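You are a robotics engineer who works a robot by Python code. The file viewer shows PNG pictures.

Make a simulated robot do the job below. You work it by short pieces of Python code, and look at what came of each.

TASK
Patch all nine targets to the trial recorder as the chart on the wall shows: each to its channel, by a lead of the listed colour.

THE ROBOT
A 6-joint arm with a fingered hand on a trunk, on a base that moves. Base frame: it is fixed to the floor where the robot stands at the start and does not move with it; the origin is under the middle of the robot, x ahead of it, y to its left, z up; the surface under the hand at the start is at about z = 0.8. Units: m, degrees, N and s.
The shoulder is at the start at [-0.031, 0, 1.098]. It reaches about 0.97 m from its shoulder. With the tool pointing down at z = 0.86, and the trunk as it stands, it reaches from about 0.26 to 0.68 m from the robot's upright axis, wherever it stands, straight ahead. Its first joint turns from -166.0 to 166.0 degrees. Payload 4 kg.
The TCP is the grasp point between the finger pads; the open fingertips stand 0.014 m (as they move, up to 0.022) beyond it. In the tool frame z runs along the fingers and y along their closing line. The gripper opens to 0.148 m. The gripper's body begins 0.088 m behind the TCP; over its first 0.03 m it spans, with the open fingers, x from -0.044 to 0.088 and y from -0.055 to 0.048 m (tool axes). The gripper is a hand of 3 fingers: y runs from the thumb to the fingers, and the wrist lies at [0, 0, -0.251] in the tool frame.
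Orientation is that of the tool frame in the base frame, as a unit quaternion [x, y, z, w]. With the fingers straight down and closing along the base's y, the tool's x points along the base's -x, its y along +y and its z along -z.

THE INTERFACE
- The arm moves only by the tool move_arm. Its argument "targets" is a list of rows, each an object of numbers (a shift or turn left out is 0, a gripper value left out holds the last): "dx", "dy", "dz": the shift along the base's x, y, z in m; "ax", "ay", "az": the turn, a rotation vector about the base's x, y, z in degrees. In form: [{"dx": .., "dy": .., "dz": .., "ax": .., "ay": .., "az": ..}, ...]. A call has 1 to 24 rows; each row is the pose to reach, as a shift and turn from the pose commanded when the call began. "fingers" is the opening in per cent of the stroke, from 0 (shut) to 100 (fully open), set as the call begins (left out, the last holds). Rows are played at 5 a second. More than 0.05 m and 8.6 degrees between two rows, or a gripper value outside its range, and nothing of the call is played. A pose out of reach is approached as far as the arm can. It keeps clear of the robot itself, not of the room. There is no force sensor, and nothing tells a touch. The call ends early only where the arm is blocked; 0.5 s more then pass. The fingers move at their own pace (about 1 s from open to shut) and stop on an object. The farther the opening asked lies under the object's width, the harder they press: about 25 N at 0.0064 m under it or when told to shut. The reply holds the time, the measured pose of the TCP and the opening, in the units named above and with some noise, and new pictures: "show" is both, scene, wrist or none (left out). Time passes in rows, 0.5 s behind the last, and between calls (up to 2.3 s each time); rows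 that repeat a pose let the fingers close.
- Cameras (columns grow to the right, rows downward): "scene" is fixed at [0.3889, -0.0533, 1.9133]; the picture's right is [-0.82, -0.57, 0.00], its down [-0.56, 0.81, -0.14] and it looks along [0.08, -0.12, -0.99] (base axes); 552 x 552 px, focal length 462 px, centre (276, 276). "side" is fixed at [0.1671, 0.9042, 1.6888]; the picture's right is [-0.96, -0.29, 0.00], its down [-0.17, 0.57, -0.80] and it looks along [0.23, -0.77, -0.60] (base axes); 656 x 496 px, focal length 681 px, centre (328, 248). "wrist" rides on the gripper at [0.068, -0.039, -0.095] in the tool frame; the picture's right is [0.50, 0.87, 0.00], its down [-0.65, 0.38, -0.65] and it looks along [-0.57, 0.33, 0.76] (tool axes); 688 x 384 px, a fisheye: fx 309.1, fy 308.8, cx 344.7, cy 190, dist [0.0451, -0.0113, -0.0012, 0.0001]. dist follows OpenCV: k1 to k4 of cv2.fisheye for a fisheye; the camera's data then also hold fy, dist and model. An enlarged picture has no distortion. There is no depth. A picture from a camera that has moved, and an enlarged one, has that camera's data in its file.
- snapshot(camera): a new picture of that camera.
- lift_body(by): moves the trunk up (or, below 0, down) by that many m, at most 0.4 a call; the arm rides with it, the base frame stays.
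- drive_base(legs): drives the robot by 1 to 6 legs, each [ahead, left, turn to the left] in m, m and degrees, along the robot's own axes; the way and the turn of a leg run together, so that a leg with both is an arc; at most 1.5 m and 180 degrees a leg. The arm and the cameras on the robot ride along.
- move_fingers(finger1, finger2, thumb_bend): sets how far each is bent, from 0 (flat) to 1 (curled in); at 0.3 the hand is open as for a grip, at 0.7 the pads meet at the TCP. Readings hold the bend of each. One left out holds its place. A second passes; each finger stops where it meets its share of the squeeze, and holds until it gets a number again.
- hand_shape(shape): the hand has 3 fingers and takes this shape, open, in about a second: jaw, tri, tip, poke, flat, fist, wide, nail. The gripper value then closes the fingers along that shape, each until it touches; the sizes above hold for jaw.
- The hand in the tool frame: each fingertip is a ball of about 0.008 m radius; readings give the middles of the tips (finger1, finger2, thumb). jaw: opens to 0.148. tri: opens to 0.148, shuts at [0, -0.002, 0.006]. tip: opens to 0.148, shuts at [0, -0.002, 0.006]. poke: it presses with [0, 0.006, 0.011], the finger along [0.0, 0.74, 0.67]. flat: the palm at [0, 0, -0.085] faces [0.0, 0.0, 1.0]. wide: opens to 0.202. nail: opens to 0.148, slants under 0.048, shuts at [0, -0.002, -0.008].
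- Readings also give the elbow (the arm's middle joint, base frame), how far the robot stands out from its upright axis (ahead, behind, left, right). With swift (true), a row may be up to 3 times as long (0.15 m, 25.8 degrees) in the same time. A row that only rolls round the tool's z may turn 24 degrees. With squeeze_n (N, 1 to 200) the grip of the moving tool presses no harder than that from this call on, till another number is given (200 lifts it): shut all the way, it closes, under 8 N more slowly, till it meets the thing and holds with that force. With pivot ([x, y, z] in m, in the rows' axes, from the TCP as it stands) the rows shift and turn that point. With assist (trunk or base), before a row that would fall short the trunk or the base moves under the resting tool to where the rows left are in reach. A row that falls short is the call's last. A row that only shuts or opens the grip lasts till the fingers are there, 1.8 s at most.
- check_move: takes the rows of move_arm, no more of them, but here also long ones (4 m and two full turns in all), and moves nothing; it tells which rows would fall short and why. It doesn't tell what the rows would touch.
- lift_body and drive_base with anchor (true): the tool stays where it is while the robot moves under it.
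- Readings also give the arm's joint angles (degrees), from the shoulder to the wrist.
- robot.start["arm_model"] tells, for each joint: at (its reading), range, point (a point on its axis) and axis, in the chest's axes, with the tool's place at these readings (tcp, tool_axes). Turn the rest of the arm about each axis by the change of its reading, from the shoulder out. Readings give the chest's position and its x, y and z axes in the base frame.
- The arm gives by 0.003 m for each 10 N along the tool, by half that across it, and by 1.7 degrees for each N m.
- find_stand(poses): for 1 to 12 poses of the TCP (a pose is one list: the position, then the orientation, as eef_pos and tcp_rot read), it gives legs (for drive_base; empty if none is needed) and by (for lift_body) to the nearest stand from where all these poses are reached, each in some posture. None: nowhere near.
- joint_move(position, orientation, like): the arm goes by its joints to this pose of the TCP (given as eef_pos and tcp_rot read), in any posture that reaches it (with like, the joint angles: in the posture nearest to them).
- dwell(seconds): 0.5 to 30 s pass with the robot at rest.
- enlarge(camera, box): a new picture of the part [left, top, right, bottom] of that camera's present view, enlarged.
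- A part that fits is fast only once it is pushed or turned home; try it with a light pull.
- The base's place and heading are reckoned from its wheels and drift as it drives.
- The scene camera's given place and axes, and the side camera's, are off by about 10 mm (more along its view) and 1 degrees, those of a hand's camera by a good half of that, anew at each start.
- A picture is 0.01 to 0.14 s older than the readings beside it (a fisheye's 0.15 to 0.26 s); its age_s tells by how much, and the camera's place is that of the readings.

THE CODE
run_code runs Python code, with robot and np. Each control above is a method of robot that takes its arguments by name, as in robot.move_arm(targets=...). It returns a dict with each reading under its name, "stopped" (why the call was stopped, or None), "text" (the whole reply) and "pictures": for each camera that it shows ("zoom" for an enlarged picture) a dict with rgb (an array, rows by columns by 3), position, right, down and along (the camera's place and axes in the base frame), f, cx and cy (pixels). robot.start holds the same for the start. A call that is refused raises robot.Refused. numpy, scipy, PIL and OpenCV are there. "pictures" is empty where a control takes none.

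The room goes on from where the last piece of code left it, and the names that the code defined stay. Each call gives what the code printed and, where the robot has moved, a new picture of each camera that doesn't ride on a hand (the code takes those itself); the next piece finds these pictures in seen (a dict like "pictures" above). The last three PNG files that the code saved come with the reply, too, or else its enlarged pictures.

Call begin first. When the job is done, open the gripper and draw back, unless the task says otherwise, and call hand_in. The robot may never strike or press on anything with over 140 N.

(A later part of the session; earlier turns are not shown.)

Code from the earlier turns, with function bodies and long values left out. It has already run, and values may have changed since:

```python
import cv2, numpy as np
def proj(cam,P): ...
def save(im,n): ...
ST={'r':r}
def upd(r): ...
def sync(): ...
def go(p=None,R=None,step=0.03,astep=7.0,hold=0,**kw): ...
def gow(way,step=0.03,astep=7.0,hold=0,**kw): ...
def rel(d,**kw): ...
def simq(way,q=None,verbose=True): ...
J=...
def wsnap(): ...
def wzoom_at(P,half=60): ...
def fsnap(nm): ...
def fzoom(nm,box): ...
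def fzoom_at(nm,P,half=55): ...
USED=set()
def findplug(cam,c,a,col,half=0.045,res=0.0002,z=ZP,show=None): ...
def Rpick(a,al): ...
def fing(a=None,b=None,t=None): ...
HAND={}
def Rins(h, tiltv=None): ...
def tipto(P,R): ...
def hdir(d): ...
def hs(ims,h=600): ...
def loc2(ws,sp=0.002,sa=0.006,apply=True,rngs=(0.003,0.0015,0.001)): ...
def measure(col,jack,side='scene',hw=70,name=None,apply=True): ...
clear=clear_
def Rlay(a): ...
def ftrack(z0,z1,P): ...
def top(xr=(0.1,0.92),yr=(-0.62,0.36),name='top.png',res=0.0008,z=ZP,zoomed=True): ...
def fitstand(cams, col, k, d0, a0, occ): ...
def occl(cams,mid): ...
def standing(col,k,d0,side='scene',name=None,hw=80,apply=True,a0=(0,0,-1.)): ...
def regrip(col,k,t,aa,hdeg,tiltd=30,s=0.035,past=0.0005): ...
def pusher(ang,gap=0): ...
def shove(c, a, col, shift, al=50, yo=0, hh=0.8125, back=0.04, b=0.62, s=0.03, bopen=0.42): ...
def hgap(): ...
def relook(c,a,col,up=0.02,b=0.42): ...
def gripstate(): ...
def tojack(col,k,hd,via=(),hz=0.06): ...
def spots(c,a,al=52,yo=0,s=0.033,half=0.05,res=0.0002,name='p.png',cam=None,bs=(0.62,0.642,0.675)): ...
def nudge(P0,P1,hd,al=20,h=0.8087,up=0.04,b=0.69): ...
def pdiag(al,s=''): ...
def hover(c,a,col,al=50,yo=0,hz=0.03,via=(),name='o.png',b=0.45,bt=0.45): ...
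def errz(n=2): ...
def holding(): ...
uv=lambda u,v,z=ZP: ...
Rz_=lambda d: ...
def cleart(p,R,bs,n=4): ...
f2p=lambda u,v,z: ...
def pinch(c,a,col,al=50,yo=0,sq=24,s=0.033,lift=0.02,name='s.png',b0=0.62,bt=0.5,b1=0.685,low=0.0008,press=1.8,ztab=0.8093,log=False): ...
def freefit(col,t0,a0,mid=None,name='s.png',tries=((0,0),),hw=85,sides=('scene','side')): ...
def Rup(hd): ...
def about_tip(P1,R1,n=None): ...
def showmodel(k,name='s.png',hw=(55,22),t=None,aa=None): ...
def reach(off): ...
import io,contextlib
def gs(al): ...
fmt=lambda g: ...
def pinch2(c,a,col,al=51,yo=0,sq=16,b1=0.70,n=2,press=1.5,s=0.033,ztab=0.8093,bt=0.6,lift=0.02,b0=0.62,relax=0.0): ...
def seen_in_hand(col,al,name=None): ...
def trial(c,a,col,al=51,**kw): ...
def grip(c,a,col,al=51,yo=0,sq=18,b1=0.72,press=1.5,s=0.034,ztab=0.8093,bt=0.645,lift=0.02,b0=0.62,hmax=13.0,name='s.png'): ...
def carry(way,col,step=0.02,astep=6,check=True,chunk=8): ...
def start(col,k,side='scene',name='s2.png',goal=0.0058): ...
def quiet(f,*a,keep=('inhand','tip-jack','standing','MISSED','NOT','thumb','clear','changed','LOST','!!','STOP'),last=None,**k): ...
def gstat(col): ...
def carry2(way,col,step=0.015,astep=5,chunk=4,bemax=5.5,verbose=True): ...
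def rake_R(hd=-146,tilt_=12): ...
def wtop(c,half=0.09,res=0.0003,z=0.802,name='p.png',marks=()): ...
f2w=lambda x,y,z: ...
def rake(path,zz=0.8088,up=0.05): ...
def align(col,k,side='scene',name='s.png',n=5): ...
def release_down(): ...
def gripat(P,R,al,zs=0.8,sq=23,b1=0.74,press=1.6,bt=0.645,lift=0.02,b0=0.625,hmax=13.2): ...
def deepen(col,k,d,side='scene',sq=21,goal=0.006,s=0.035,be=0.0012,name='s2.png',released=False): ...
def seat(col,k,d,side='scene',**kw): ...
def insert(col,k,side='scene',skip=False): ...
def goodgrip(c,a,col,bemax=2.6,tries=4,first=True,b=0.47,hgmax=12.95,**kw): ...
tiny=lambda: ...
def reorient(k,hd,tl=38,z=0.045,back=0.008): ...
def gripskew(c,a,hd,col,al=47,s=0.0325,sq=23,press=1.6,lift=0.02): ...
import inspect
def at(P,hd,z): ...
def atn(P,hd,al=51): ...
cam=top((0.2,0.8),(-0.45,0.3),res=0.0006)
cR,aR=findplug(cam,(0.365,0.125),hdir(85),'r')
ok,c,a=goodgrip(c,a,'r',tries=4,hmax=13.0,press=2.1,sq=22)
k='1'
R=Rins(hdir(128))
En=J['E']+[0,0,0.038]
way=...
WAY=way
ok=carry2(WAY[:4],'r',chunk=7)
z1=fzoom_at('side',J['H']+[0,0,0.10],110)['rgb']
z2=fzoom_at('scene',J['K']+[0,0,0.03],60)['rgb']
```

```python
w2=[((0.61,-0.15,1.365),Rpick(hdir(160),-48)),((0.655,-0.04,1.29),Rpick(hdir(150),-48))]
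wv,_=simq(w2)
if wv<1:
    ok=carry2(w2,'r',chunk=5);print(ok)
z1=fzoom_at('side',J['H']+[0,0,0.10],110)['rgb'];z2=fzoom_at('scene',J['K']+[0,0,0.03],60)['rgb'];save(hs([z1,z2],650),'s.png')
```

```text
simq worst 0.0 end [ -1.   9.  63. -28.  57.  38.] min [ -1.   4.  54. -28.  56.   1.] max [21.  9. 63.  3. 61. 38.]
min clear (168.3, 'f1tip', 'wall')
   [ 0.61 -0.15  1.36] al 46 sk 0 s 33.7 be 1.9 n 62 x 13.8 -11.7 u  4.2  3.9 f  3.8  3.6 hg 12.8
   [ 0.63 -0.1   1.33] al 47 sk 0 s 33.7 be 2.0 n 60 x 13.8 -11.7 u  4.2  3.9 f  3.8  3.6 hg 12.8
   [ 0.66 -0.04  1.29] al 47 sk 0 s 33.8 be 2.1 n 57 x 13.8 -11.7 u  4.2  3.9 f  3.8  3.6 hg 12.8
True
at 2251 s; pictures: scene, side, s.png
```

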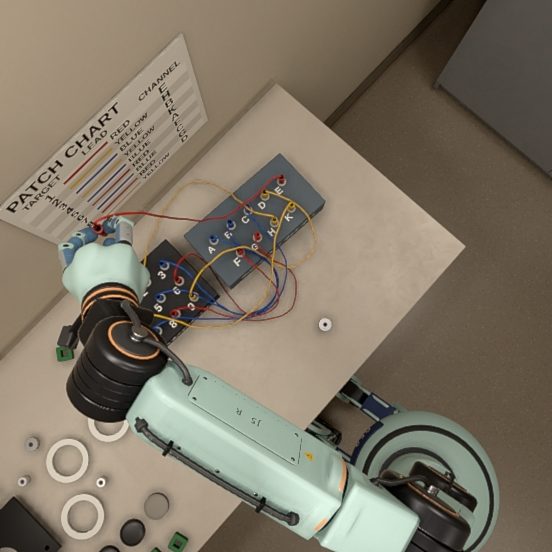

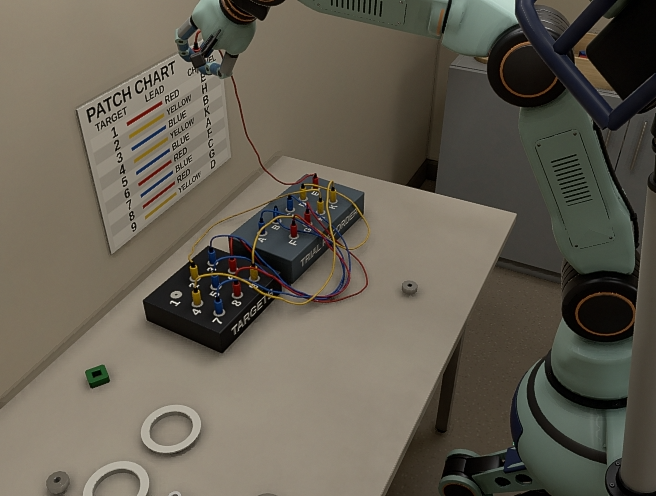

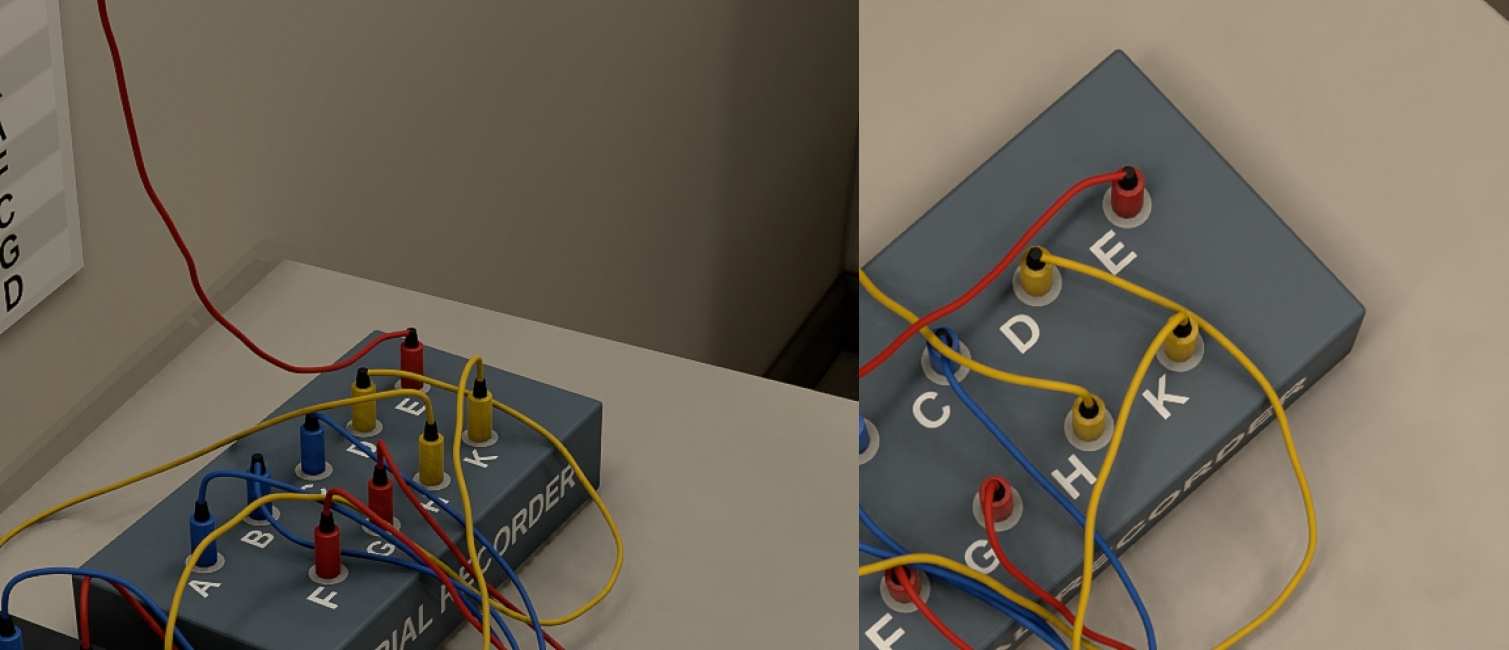

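```python
k='1';R=Rins(hdir(127))
w3=[((0.70,0.045,1.12),Rpick(hdir(133),-44)),(tipto(J[k]+[0.0,0.003,0.09],R),R),(tipto(J[k]+[0,0,0.016],R),R)]
simq(w3);ok=carry2(w3,'r',chunk=6);print(ok)
if ok: im=measure('r',k,'scene',name='s.png')
```

```text
simq worst 0.0 end [-14.  41.  70. -55.  53.  99.] min [-15.  11.  62. -55.  53.  47.] max [ -5.  41.  70. -33.  64.  99.]
min clear (17.5, 'thdist', 'neck4')
   [ 0.67 -0.    1.22] al 47 sk 0 s 33.7 be 2.1 n 60 x 13.8 -11.7 u  4.2  3.9 f  3.8  3.6 hg 12.8
   [0.69 0.03 1.14] al 46 sk 1 s 33.8 be 2.3 n 59 x 13.8 -11.7 u  4.2  3.9 f  3.8  3.6 hg 12.8
   [0.7  0.05 1.06] al 44 sk 2 s 33.9 be 2.6 n 63 x 11.6 -11.7 u  3.8  3.9 f  3.6  3.6 hg 11.7
   [0.71 0.06 0.98] al 44 sk 2 s 34.1 be 2.9 n 57 x 11.6 -11.7 u  3.8  3.9 f  3.6  3.6 hg 11.7
   [0.71 0.06 0.91] al 44 sk 2 s 34.0 be 2.9 n 59 x 11.6 -11.7 u  3.8  3.9 f  3.6  3.6 hg 11.7
True
loc2 13467913 inl 226/265 [ 0.35 -0.34  0.45] [-0.02  0.27 -0.06]
inhand tip [  0.7 -18.1  33.3] alpha 46.4 skew 0.7 s 34.4 beyond 3.0 halfgap 11.7 n [57, 76]
  tip-jack [ 0.21 -1.2  15.89] lean [-0.5  0.7]
at 2260 s; pictures: scene, side, s.png
```

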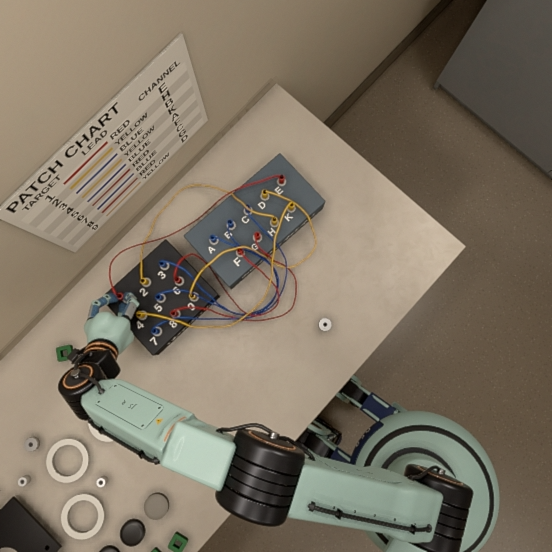

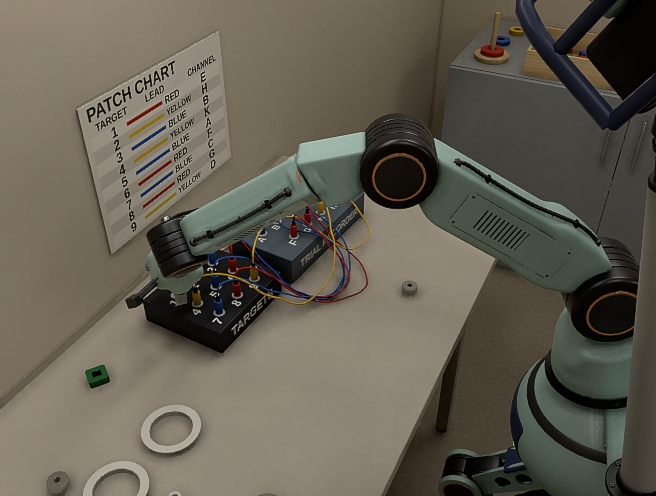

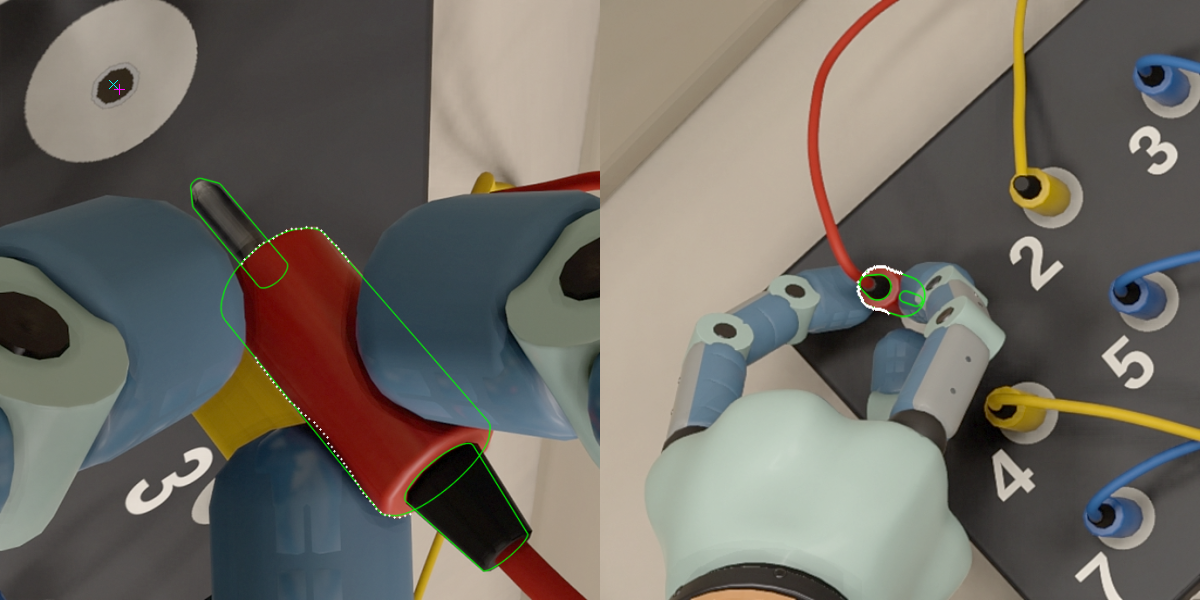

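```python
d=insert('r','1','scene');print(d,USED)
```

```text
inhand tip [  0.7 -18.1  33.3] alpha 46.5 skew 0.7 s 34.4 beyond 3.0 halfgap 11.7 n [57, 75]
  tip-jack [ 0.25 -1.24 15.89] lean [-0.5  0.7]
inhand tip [  0.7 -18.   33.1] alpha 46.3 skew 0.2 s 34.2 beyond 3.0 halfgap 11.7 n [52, 68]
  tip-jack [-0.05 -0.27  2.74] lean [ 0.  -0.1]
  averaged tip-jack [-0.06 -0.19  2.77] lean [ 0.1 -0. ]
inhand tip [  0.7 -17.6  32.6] alpha 45.0 skew 0.4 s 33.5 beyond 3.8 halfgap 11.7 n [47, 82]
  tip-jack [-0.43  0.13 -4.73] lean [-0.5  1.1]
inhand tip [  0.4 -17.4  32.5] alpha 46.0 skew -0.4 s 33.3 beyond 3.3 halfgap 11.7 n [52, 79]
  tip-jack [-0.2   0.12 -7.22] lean [-0.8 -0.1]
standing 1 depth 7.01 tip off [0.   0.03] lean [-0.7  0.9] [87, 93]
clear push [(10.4, 'thtip', 'box0'), (12.6, 'tha', 'box0'), (14.1, 'f2b', 'neck4')]
standing 1 depth 13.58 tip off [ 0.18 -0.64] lean [ 1.4 -2.7] [53, 6]
standing 1 depth 13.77 tip off [ 0.11 -0.16] lean [ 0.4 -0.8] [76, 16]
standing 1 depth 13.73 tip off [-0.08 -0.12] lean [ 0.7 -1.1] [92, 55]
0.01373384048641113 {'F', '3', 'B', '4', 'G', 'H', '5', '1', 'C', 'E', 'K', '2', 'A', '7', '6', 'D', '8', '9'}
at 2281 s; pictures: scene, side, s3.png
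```

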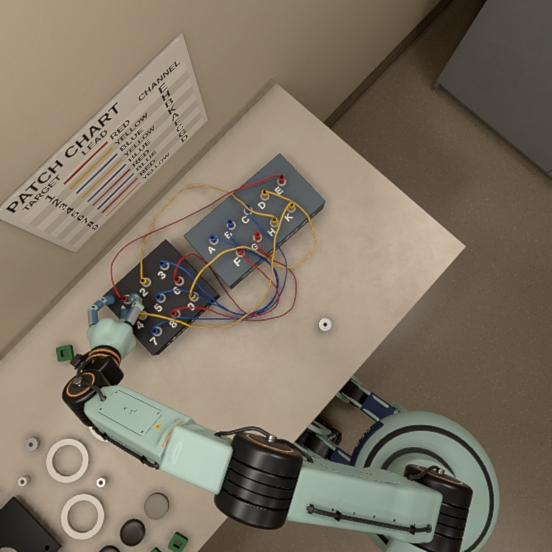

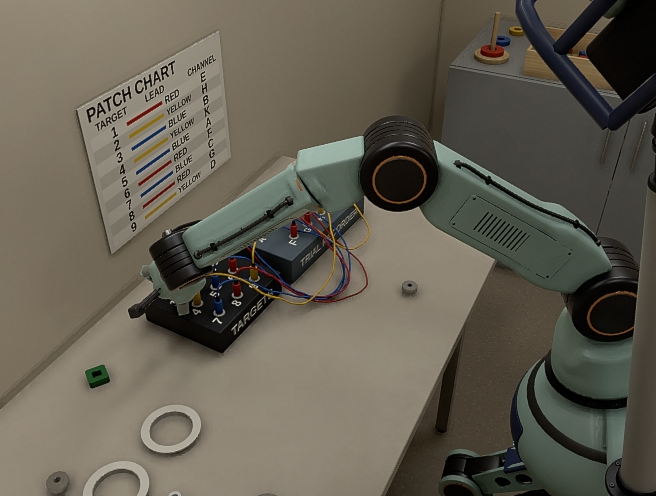

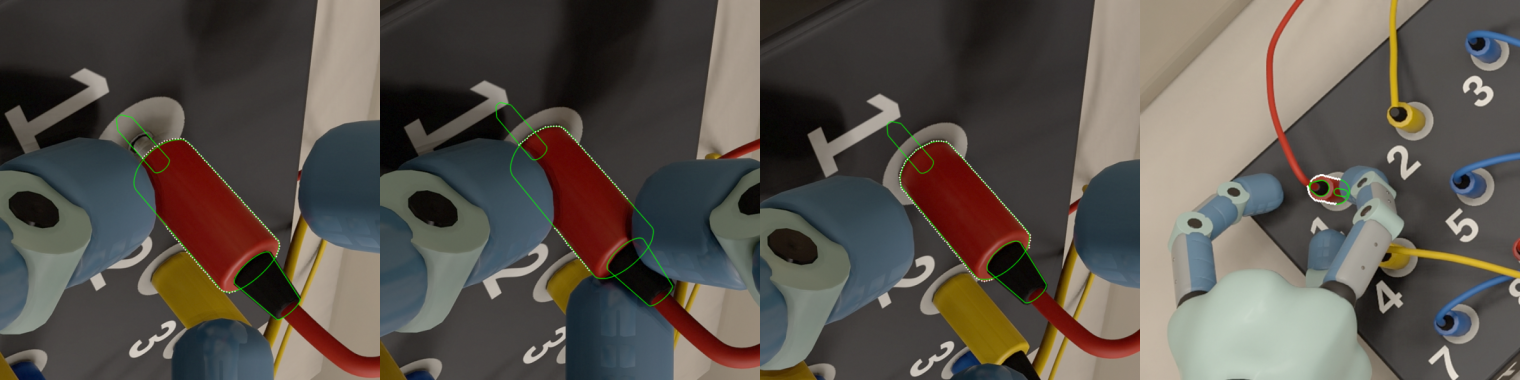

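```python
rel(hdir(115)*0.012+[0,0,0.014],step=0.005,hold=0);rel(hdir(112)*0.04+[0,0,0.08],step=0.012,hold=1)
way=[((0.50,0.22,1.10),Rpick(hdir(120),-10)),((0.33,0.12,1.15),Rpick(hdir(150),0)),((0.30,-0.25,1.15),Rpick(hdir(-150),0)),((0.22,-0.42,1.15),Rpick(hdir(-135),0))];simq(way);gow(way,hold=3)
COL={'1':'r','E':'r','2':'y','H':'y','3':'b','B':'b','4':'y','K':'y','5':'b','A':'b','6':'r','F':'r','7':'b','C':'b','8':'r','G':'r','9':'y','D':'y'}
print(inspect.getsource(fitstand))
cam=top((0.33,0.88),(-0.46,0.16),res=0.00045,z=0.86)
zs=[fzoom_at('side',J['5']+[0,0,0.02],62)['rgb'],fzoom_at('side',(J['B']+J['H'])/2+[0,0,0.02],62)['rgb']];save(hs(zs,800),'s.png')
```

```text
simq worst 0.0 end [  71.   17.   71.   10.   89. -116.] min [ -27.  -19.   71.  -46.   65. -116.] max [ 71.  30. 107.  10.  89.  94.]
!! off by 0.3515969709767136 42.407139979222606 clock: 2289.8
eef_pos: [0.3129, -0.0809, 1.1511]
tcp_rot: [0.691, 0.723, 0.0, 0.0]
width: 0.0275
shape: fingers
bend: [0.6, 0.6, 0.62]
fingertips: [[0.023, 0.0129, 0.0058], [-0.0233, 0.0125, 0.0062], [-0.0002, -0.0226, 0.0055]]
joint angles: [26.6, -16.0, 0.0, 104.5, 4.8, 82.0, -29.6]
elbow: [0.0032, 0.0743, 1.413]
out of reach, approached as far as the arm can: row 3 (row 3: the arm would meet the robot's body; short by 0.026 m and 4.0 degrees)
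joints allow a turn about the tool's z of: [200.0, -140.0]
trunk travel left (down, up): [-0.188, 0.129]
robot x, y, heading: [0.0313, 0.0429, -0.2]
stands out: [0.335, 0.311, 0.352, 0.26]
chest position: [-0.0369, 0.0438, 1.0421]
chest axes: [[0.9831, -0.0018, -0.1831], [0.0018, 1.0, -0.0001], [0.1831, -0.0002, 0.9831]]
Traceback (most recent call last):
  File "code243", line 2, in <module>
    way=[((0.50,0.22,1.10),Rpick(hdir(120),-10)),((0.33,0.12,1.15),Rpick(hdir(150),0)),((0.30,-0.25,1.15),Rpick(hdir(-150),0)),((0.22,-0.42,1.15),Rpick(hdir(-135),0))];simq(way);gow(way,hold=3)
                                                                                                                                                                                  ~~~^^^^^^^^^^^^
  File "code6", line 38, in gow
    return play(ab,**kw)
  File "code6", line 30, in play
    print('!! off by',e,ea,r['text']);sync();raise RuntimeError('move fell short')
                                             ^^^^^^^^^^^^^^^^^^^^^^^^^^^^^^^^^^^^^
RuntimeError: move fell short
at 2290 s; pictures: scene, side
```

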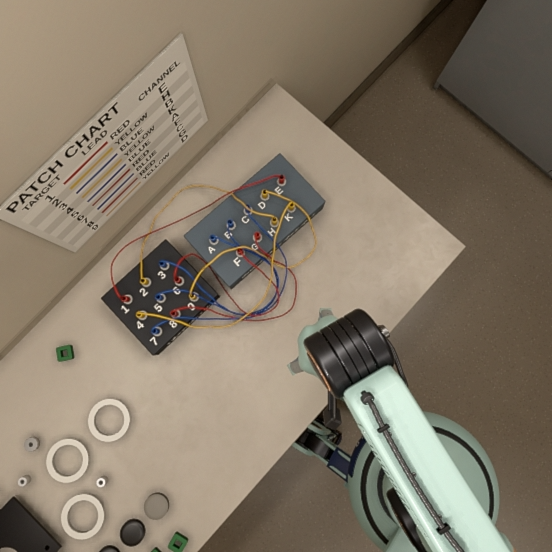

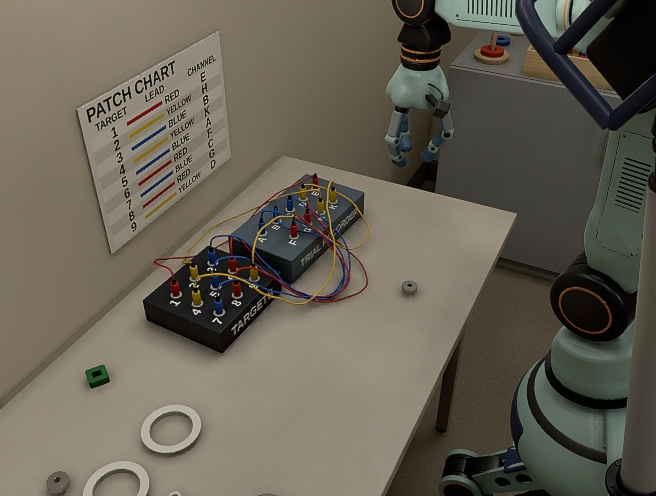

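```python
COL={'1':'r','E':'r','2':'y','H':'y','3':'b','B':'b','4':'y','K':'y','5':'b','A':'b','6':'r','F':'r','7':'b','C':'b','8':'r','G':'r','9':'y','D':'y'}
cam=top((0.33,0.88),(-0.46,0.16),res=0.00045,z=0.86)
zs=[fzoom_at('side',J['5']+[0,0,0.02],62)['rgb'],fzoom_at('side',(J['B']+J['H'])/2+[0,0,0.02],62)['rgb']];save(hs(zs,800),'s.png')
save(fzoom('side',[60,20,300,260])['rgb'],'chart.png')
```

```text
at 2290 s; pictures: top.png, chart.png
```

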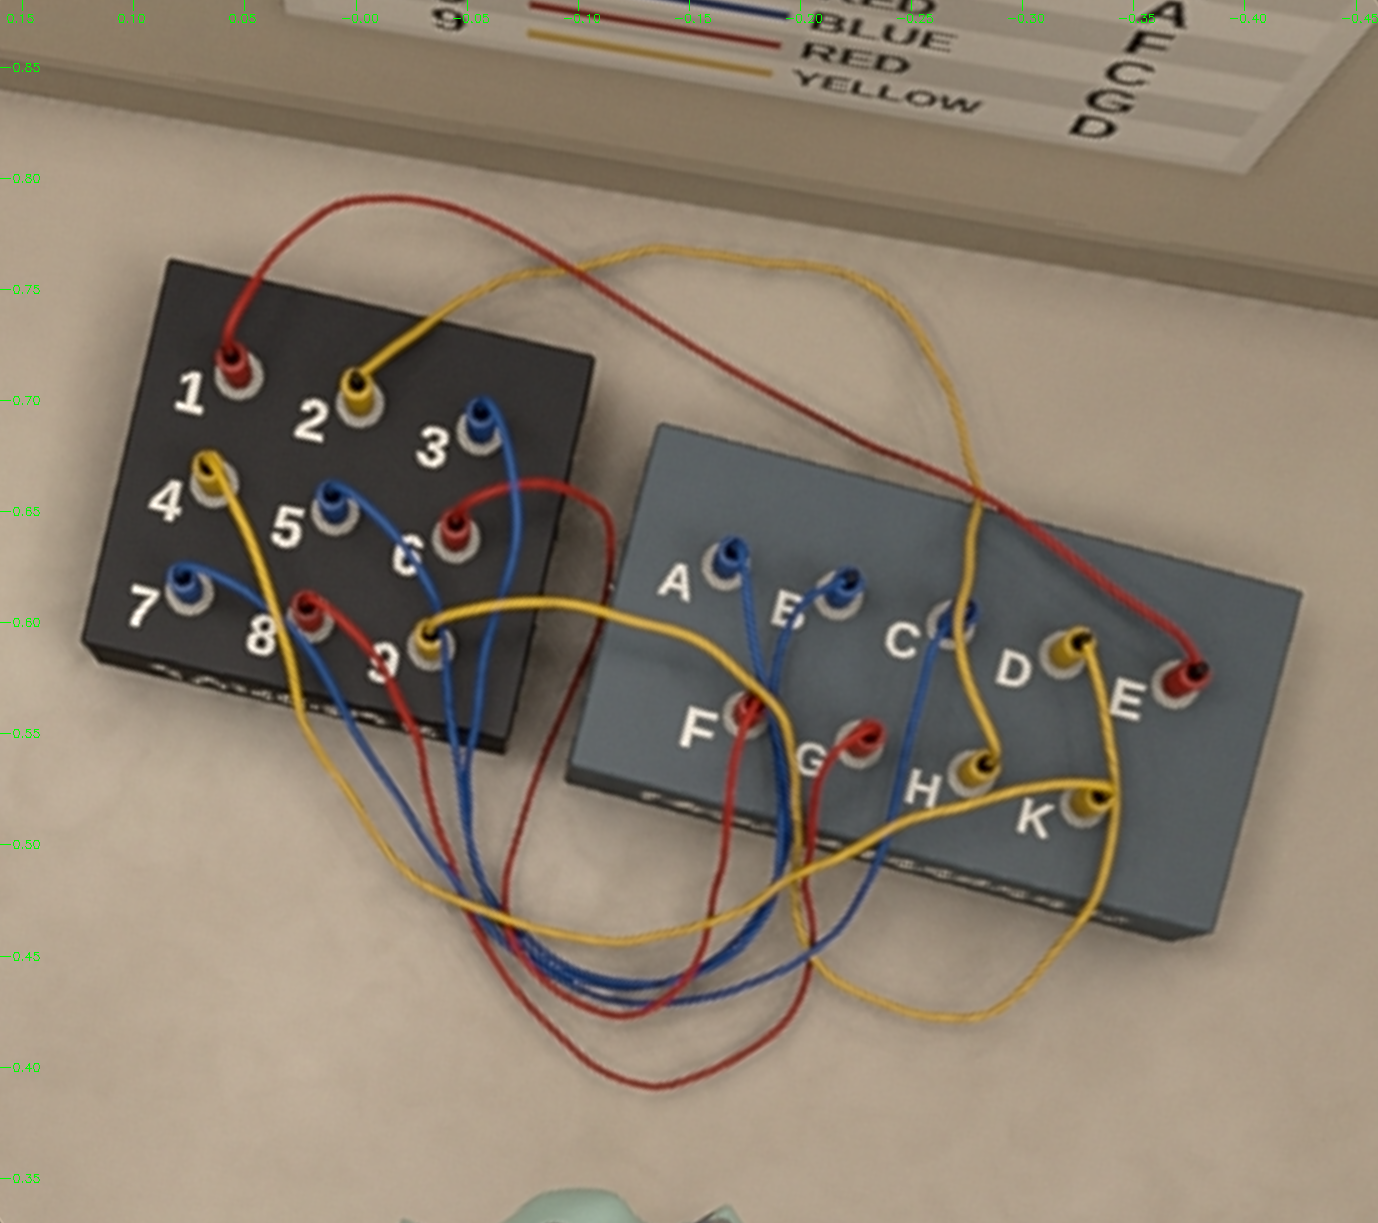

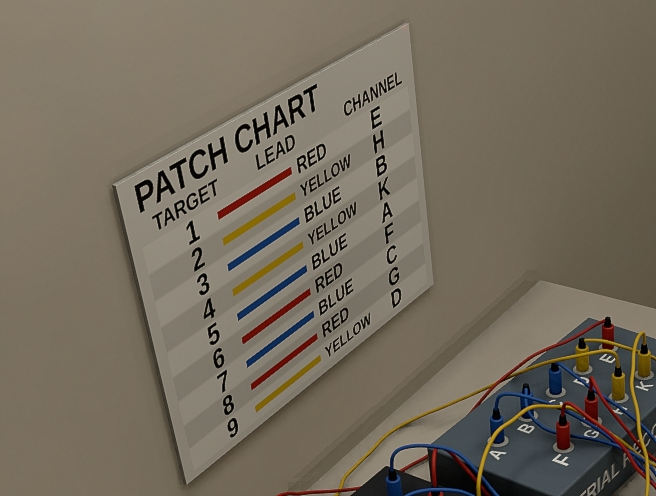

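```python
ims=[]
for k in '123456789ABCDEFGHK':
    mid=J[k]+[0,0,0.012]
    cams=[fzoom_at('side',mid,55),fzoom_at('scene',mid,46)]
    with contextlib.redirect_stdout(io.StringIO()):
        t,aa,im=fitstand(cams,COL[k],k,0.0135,(0,0,-1.),None)
    print(k,COL[k],'depth %.1f'%((J[k][2]-t[2])*1000),'lean',np.degrees(aa[:2]).round(1),HAND['npts'])
    z=cams[0];q=proj(z,mid)[0].astype(int);cr=np.ascontiguousarray(z['rgb'][max(0,q[1]-95):q[1]+85,max(0,q[0]-60):q[0]+60]);cr=cv2.resize(cr,(200,300),interpolation=cv2.INTER_CUBIC)
    cv2.putText(cr,k,(5,25),cv2.FONT_HERSHEY_SIMPLEX,0.9,(0,255,0),2);ims.append(cr)
save(np.vstack([np.hstack(ims[:9]),np.hstack(ims[9:])]),'all.png')
zs=[fzoom_at('scene',np.array([0.52,-0.055,0.85]),40)['rgb'],fzoom_at('scene',np.array([0.44,-0.125,0.81]),40)['rgb'],fzoom_at('scene',np.array([0.54,-0.19,0.87]),40)['rgb']];save(hs(zs,620),'b1.png')
zs=[fzoom_at('side',np.array([0.53,-0.055,0.85]),55)['rgb'],fzoom_at('side',np.array([0.50,-0.17,0.85]),55)['rgb']];save(hs(zs,700),'b2.png')
```

```text
1 r depth 13.8 lean [ 0.9 -0.9] [118, 108]
2 y depth 13.4 lean [-0.1 -0.1] [110, 132]
3 b depth 13.9 lean [-0.6  1.2] [111, 67]
4 y depth 13.9 lean [0.2 0.4] [106, 108]
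5 b depth 13.7 lean [ 0.4 -0.1] [82, 132]
6 r depth 13.8 lean [0.1 0.1] [110, 135]
7 b depth 13.7 lean [ 0.1 -0. ] [113, 85]
8 r depth 13.8 lean [0.2 0.2] [131, 128]
9 y depth 13.9 lean [-0.2 -0.2] [96, 96]
A b depth 13.6 lean [0.3 0.2] [112, 115]
B b depth 13.6 lean [-0.   0.3] [90, 145]
C b depth 13.9 lean [0.1 0.2] [141, 114]
D y depth 13.9 lean [-0.1  0.1] [129, 147]
E r depth 13.6 lean [-0.3  0.1] [112, 134]
F r depth 13.7 lean [ 0.6 -0.4] [140, 102]
G r depth 13.6 lean [ 0.1 -0.2] [98, 138]
H y depth 14.1 lean [-0.2 -0.1] [141, 148]
K y depth 14.4 lean [-1.4  4.1] [130, 80]
at 2290 s; pictures: all.png, b1.png, b2.png
```

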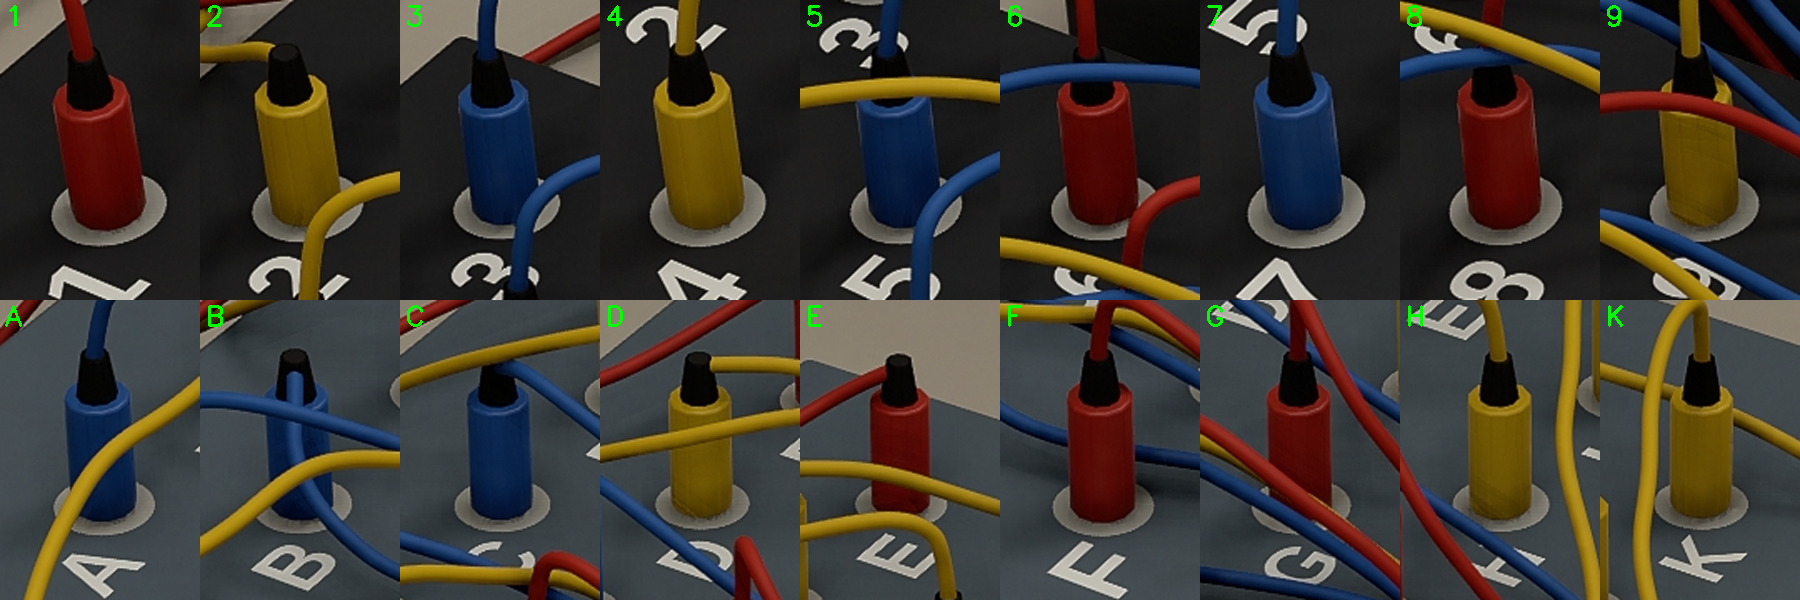

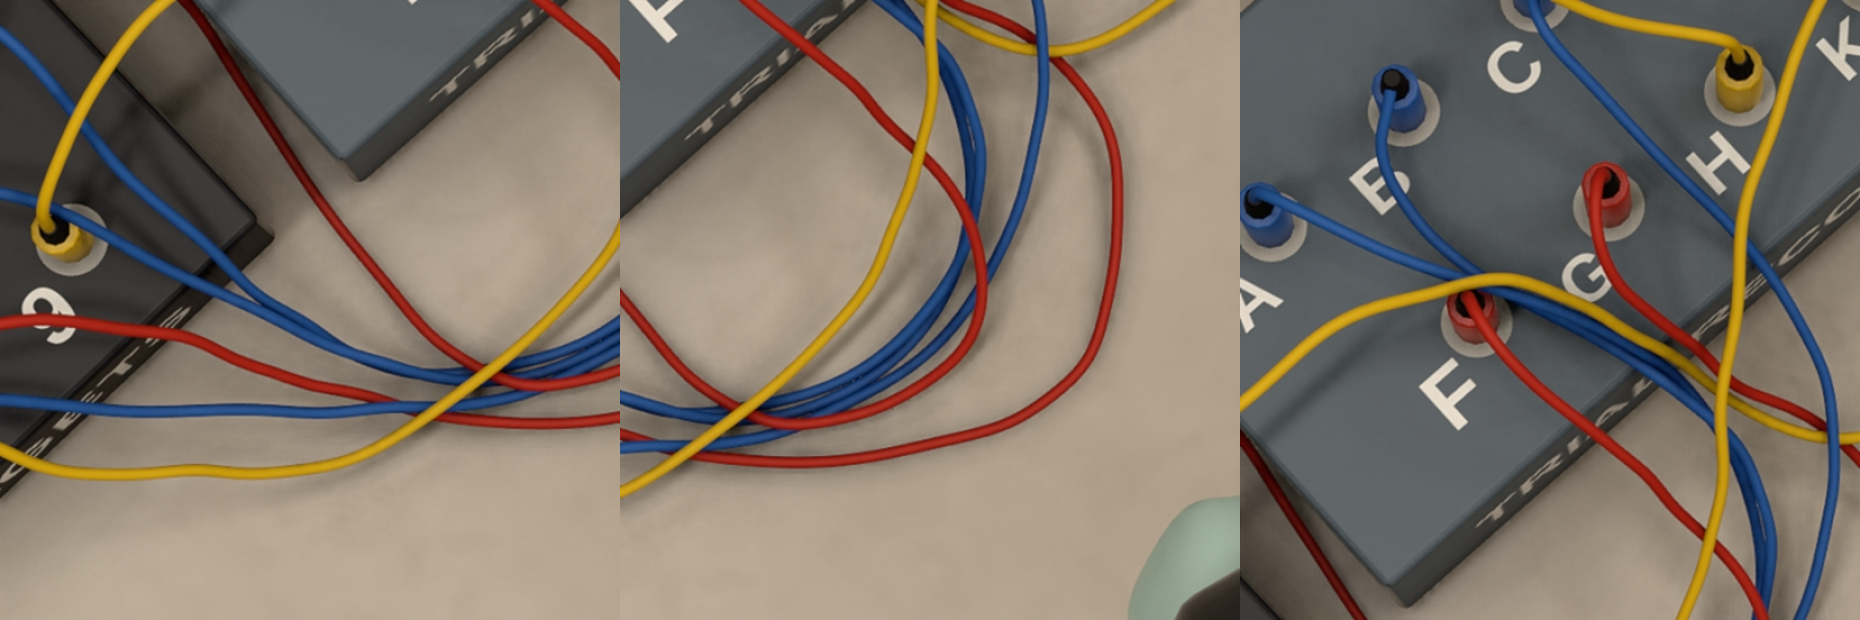

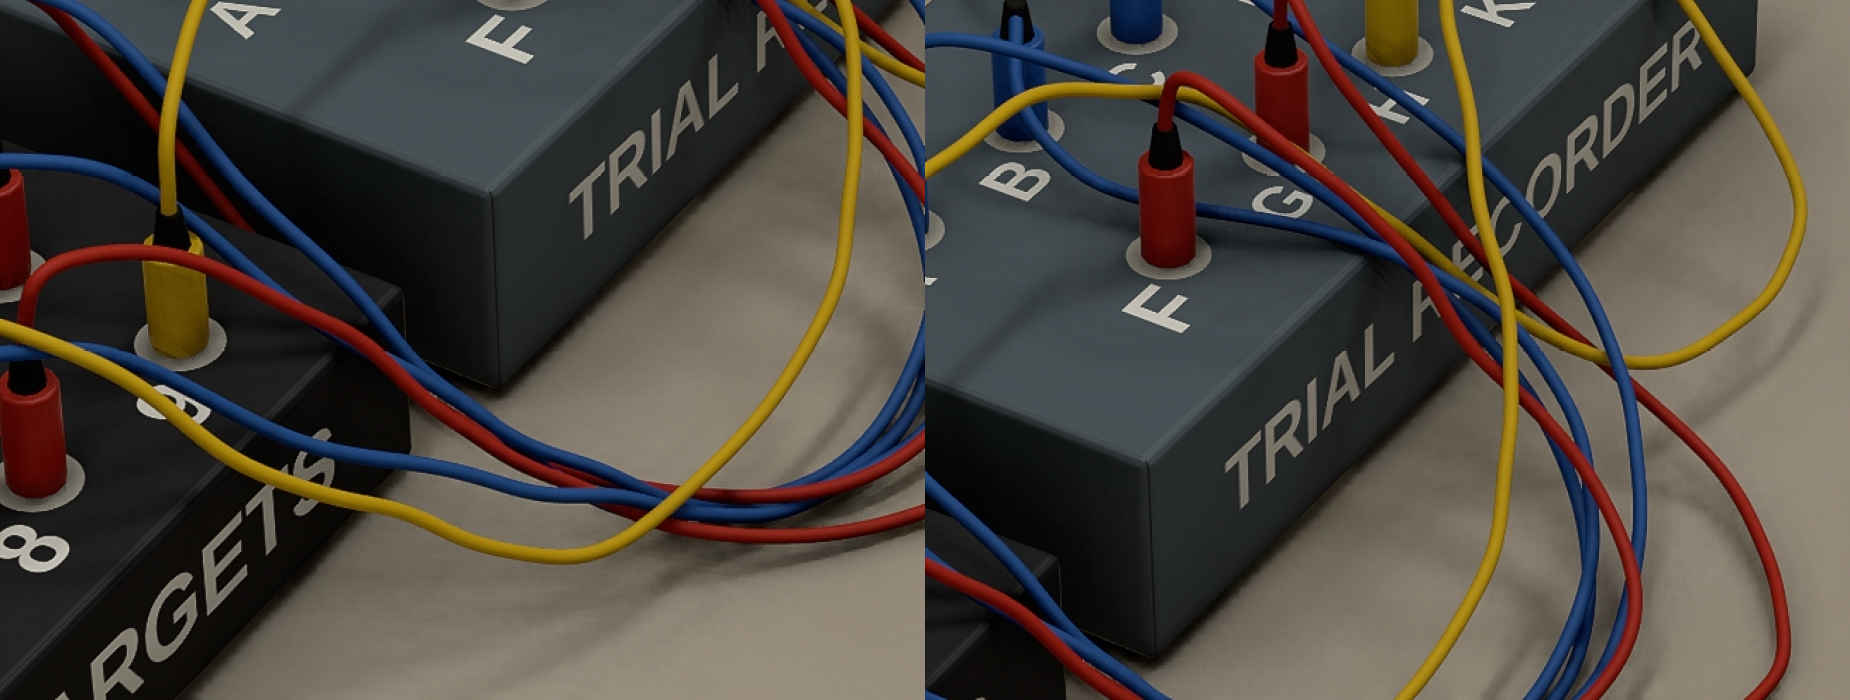

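```python
sync()
go((0.42,-0.06,1.12),Rpick(hdir(180),0),hold=1);fing(0.3,0.3,0.3)
views=[((0.45,0.02,1.0),Rpick(hdir(180),0)),((0.40,-0.16,1.0),Rpick(hdir(-125),0))]
for i,(p,R) in enumerate(views):
    wv,_=simq([(p,R)]);print(clear(np.array(p),R,0.3,0.3,n=1))
    go(p,R,hold=3);loc2([wsnap()],sp=0.004,sa=0.01,rngs=(0.004,0.002,0.001))
    zs=[wzoom_at(np.array(P),58)['rgb'] for P in [(0.52,-0.055,0.84),(0.445,-0.125,0.805),(0.51,-0.19,0.85)]]
    save(hs(zs,650),'v%d.png'%i)
```

```text
simq worst 0.0 end [  3.   5. 104.   1.  61.  -4.] min [  3.  -1.  96.   1.  61. -13.] max [ 13.   5. 104.   2.  74.  -4.]
[(120.9, 'f2tip', 'neck9')]
loc2 236789AF inl 247/247 [ 2.66 -0.44 -0.19] [-0.1   0.12  0.05]
simq worst 0.0 end [ 29.   6. 104.   6.  61. -87.] min [  7.   4. 104.   1.  60. -87.] max [ 29.   6. 105.   6.  61. -17.]
[(97.0, 'f2tip', 'neckF')]
loc2 13456789ABCFGHK inl 435/435 [-1.92 -0.68 -0.55] [-0.18 -0.19  0.09]
at 2297 s; pictures: scene, side, v0.png, v1.png
```

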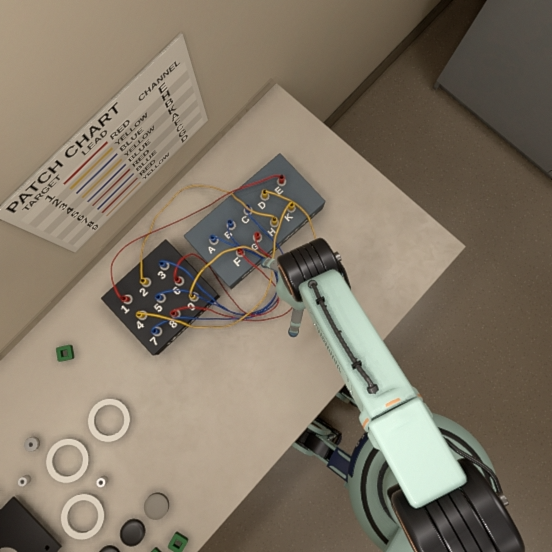

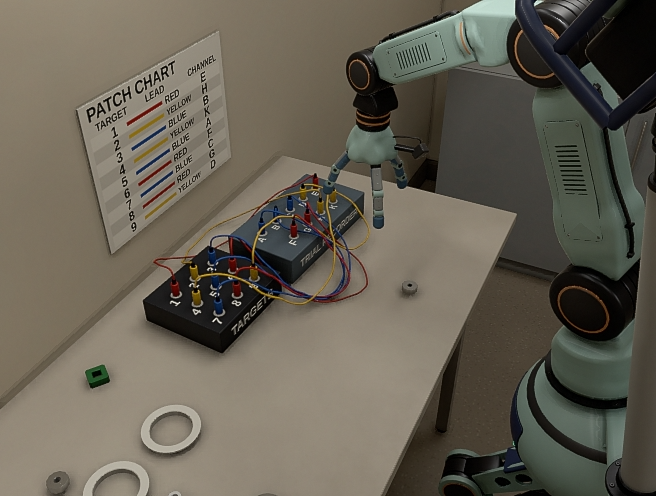

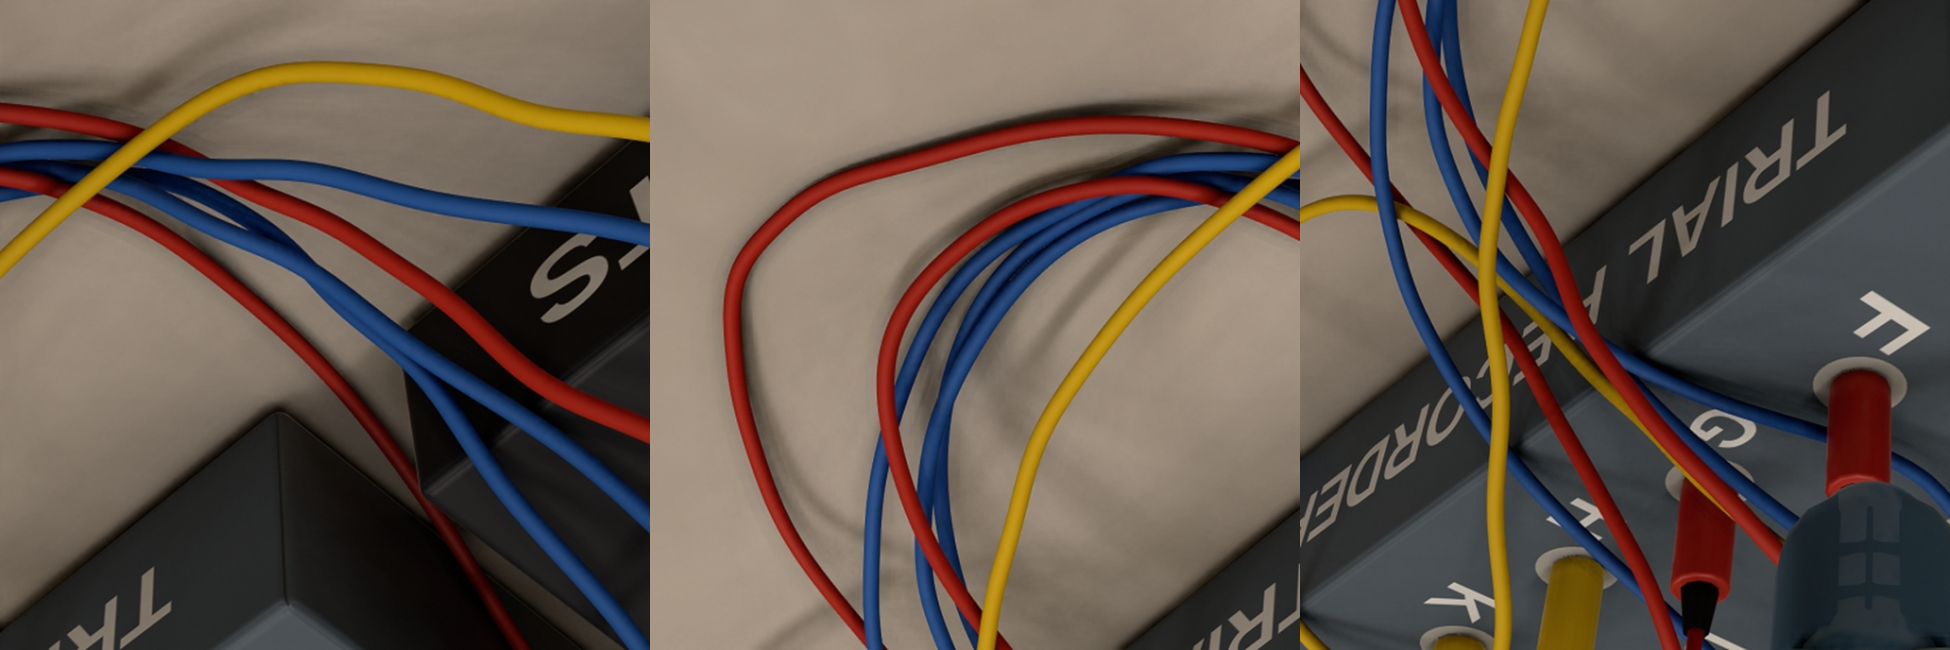

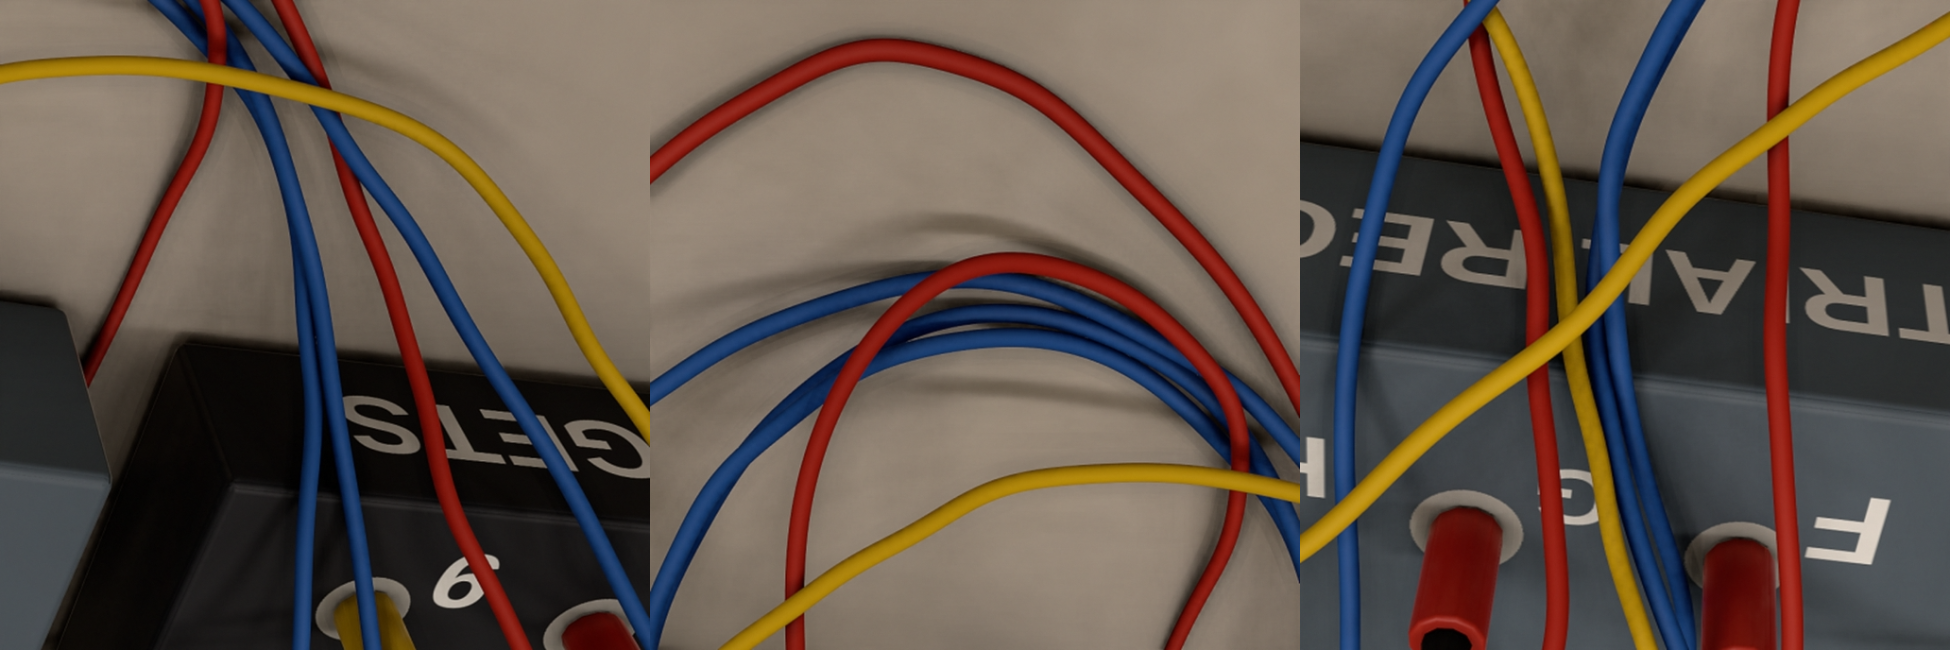

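```python
way=[((0.40,-0.22,1.10),Rpick(hdir(-130),0)),((0.33,-0.42,1.14),Rpick(hdir(-135),0))];simq(way);gow(way,hold=2)
go(hold=6,fingers=100);upd(robot.dwell(seconds=3));print(ST['r']['text'][:330])
cam=top((0.1,0.92),(-0.62,0.6),res=0.001)
out=[]
for k in '123456789ABCDEFGHK':
    mid=J[k]+[0,0,0.012];cams=[fzoom_at('side',mid,55),fzoom_at('scene',mid,46)]
    with contextlib.redirect_stdout(io.StringIO()): t,aa,im=fitstand(cams,COL[k],k,0.0135,(0,0,-1.),None)
    out.append('%s %.1f'%(k,(J[k][2]-t[2])*1000))
print(', '.join(out))
save(hs([robot.start['pictures']['scene']['rgb'],fsnap('scene')['rgb']],700),'cmp.png')
```

```text
simq worst 0.0 end [  60.   26.   55.    9.   93. -104.] min [  32.    6.   55.    6.   66. -104.] max [ 60.  26.  99.   9.  93. -88.]
clock: 2304.0
eef_pos: [0.3304, -0.4181, 1.1398]
tcp_rot: [0.383, 0.924, 0.002, 0.001]
width: 0.1474
shape: jaw
bend: [0.3, 0.3, 0.3]
fingertips: [[0.0711, 0.0406, 0.0059], [-0.0717, 0.0416, 0.0062], [0.0003, -0.0826, 0.0066]]
joint angles: [60.0, 25.9, 0.0, 55.6, 9.4, 93.2, -104.2]
elbow: [0.1443, -0.1294, 1.3338]
trunk travel 
1 13.7, 2 13.4, 3 13.9, 4 13.9, 5 13.7, 6 13.7, 7 13.7, 8 13.8, 9 14.0, A 13.6, B 13.6, C 13.9, D 13.9, E 13.6, F 13.7, G 13.6, H 14.1, K 14.4
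at 2304 s; pictures: scene, side, top.png, cmp.png
```

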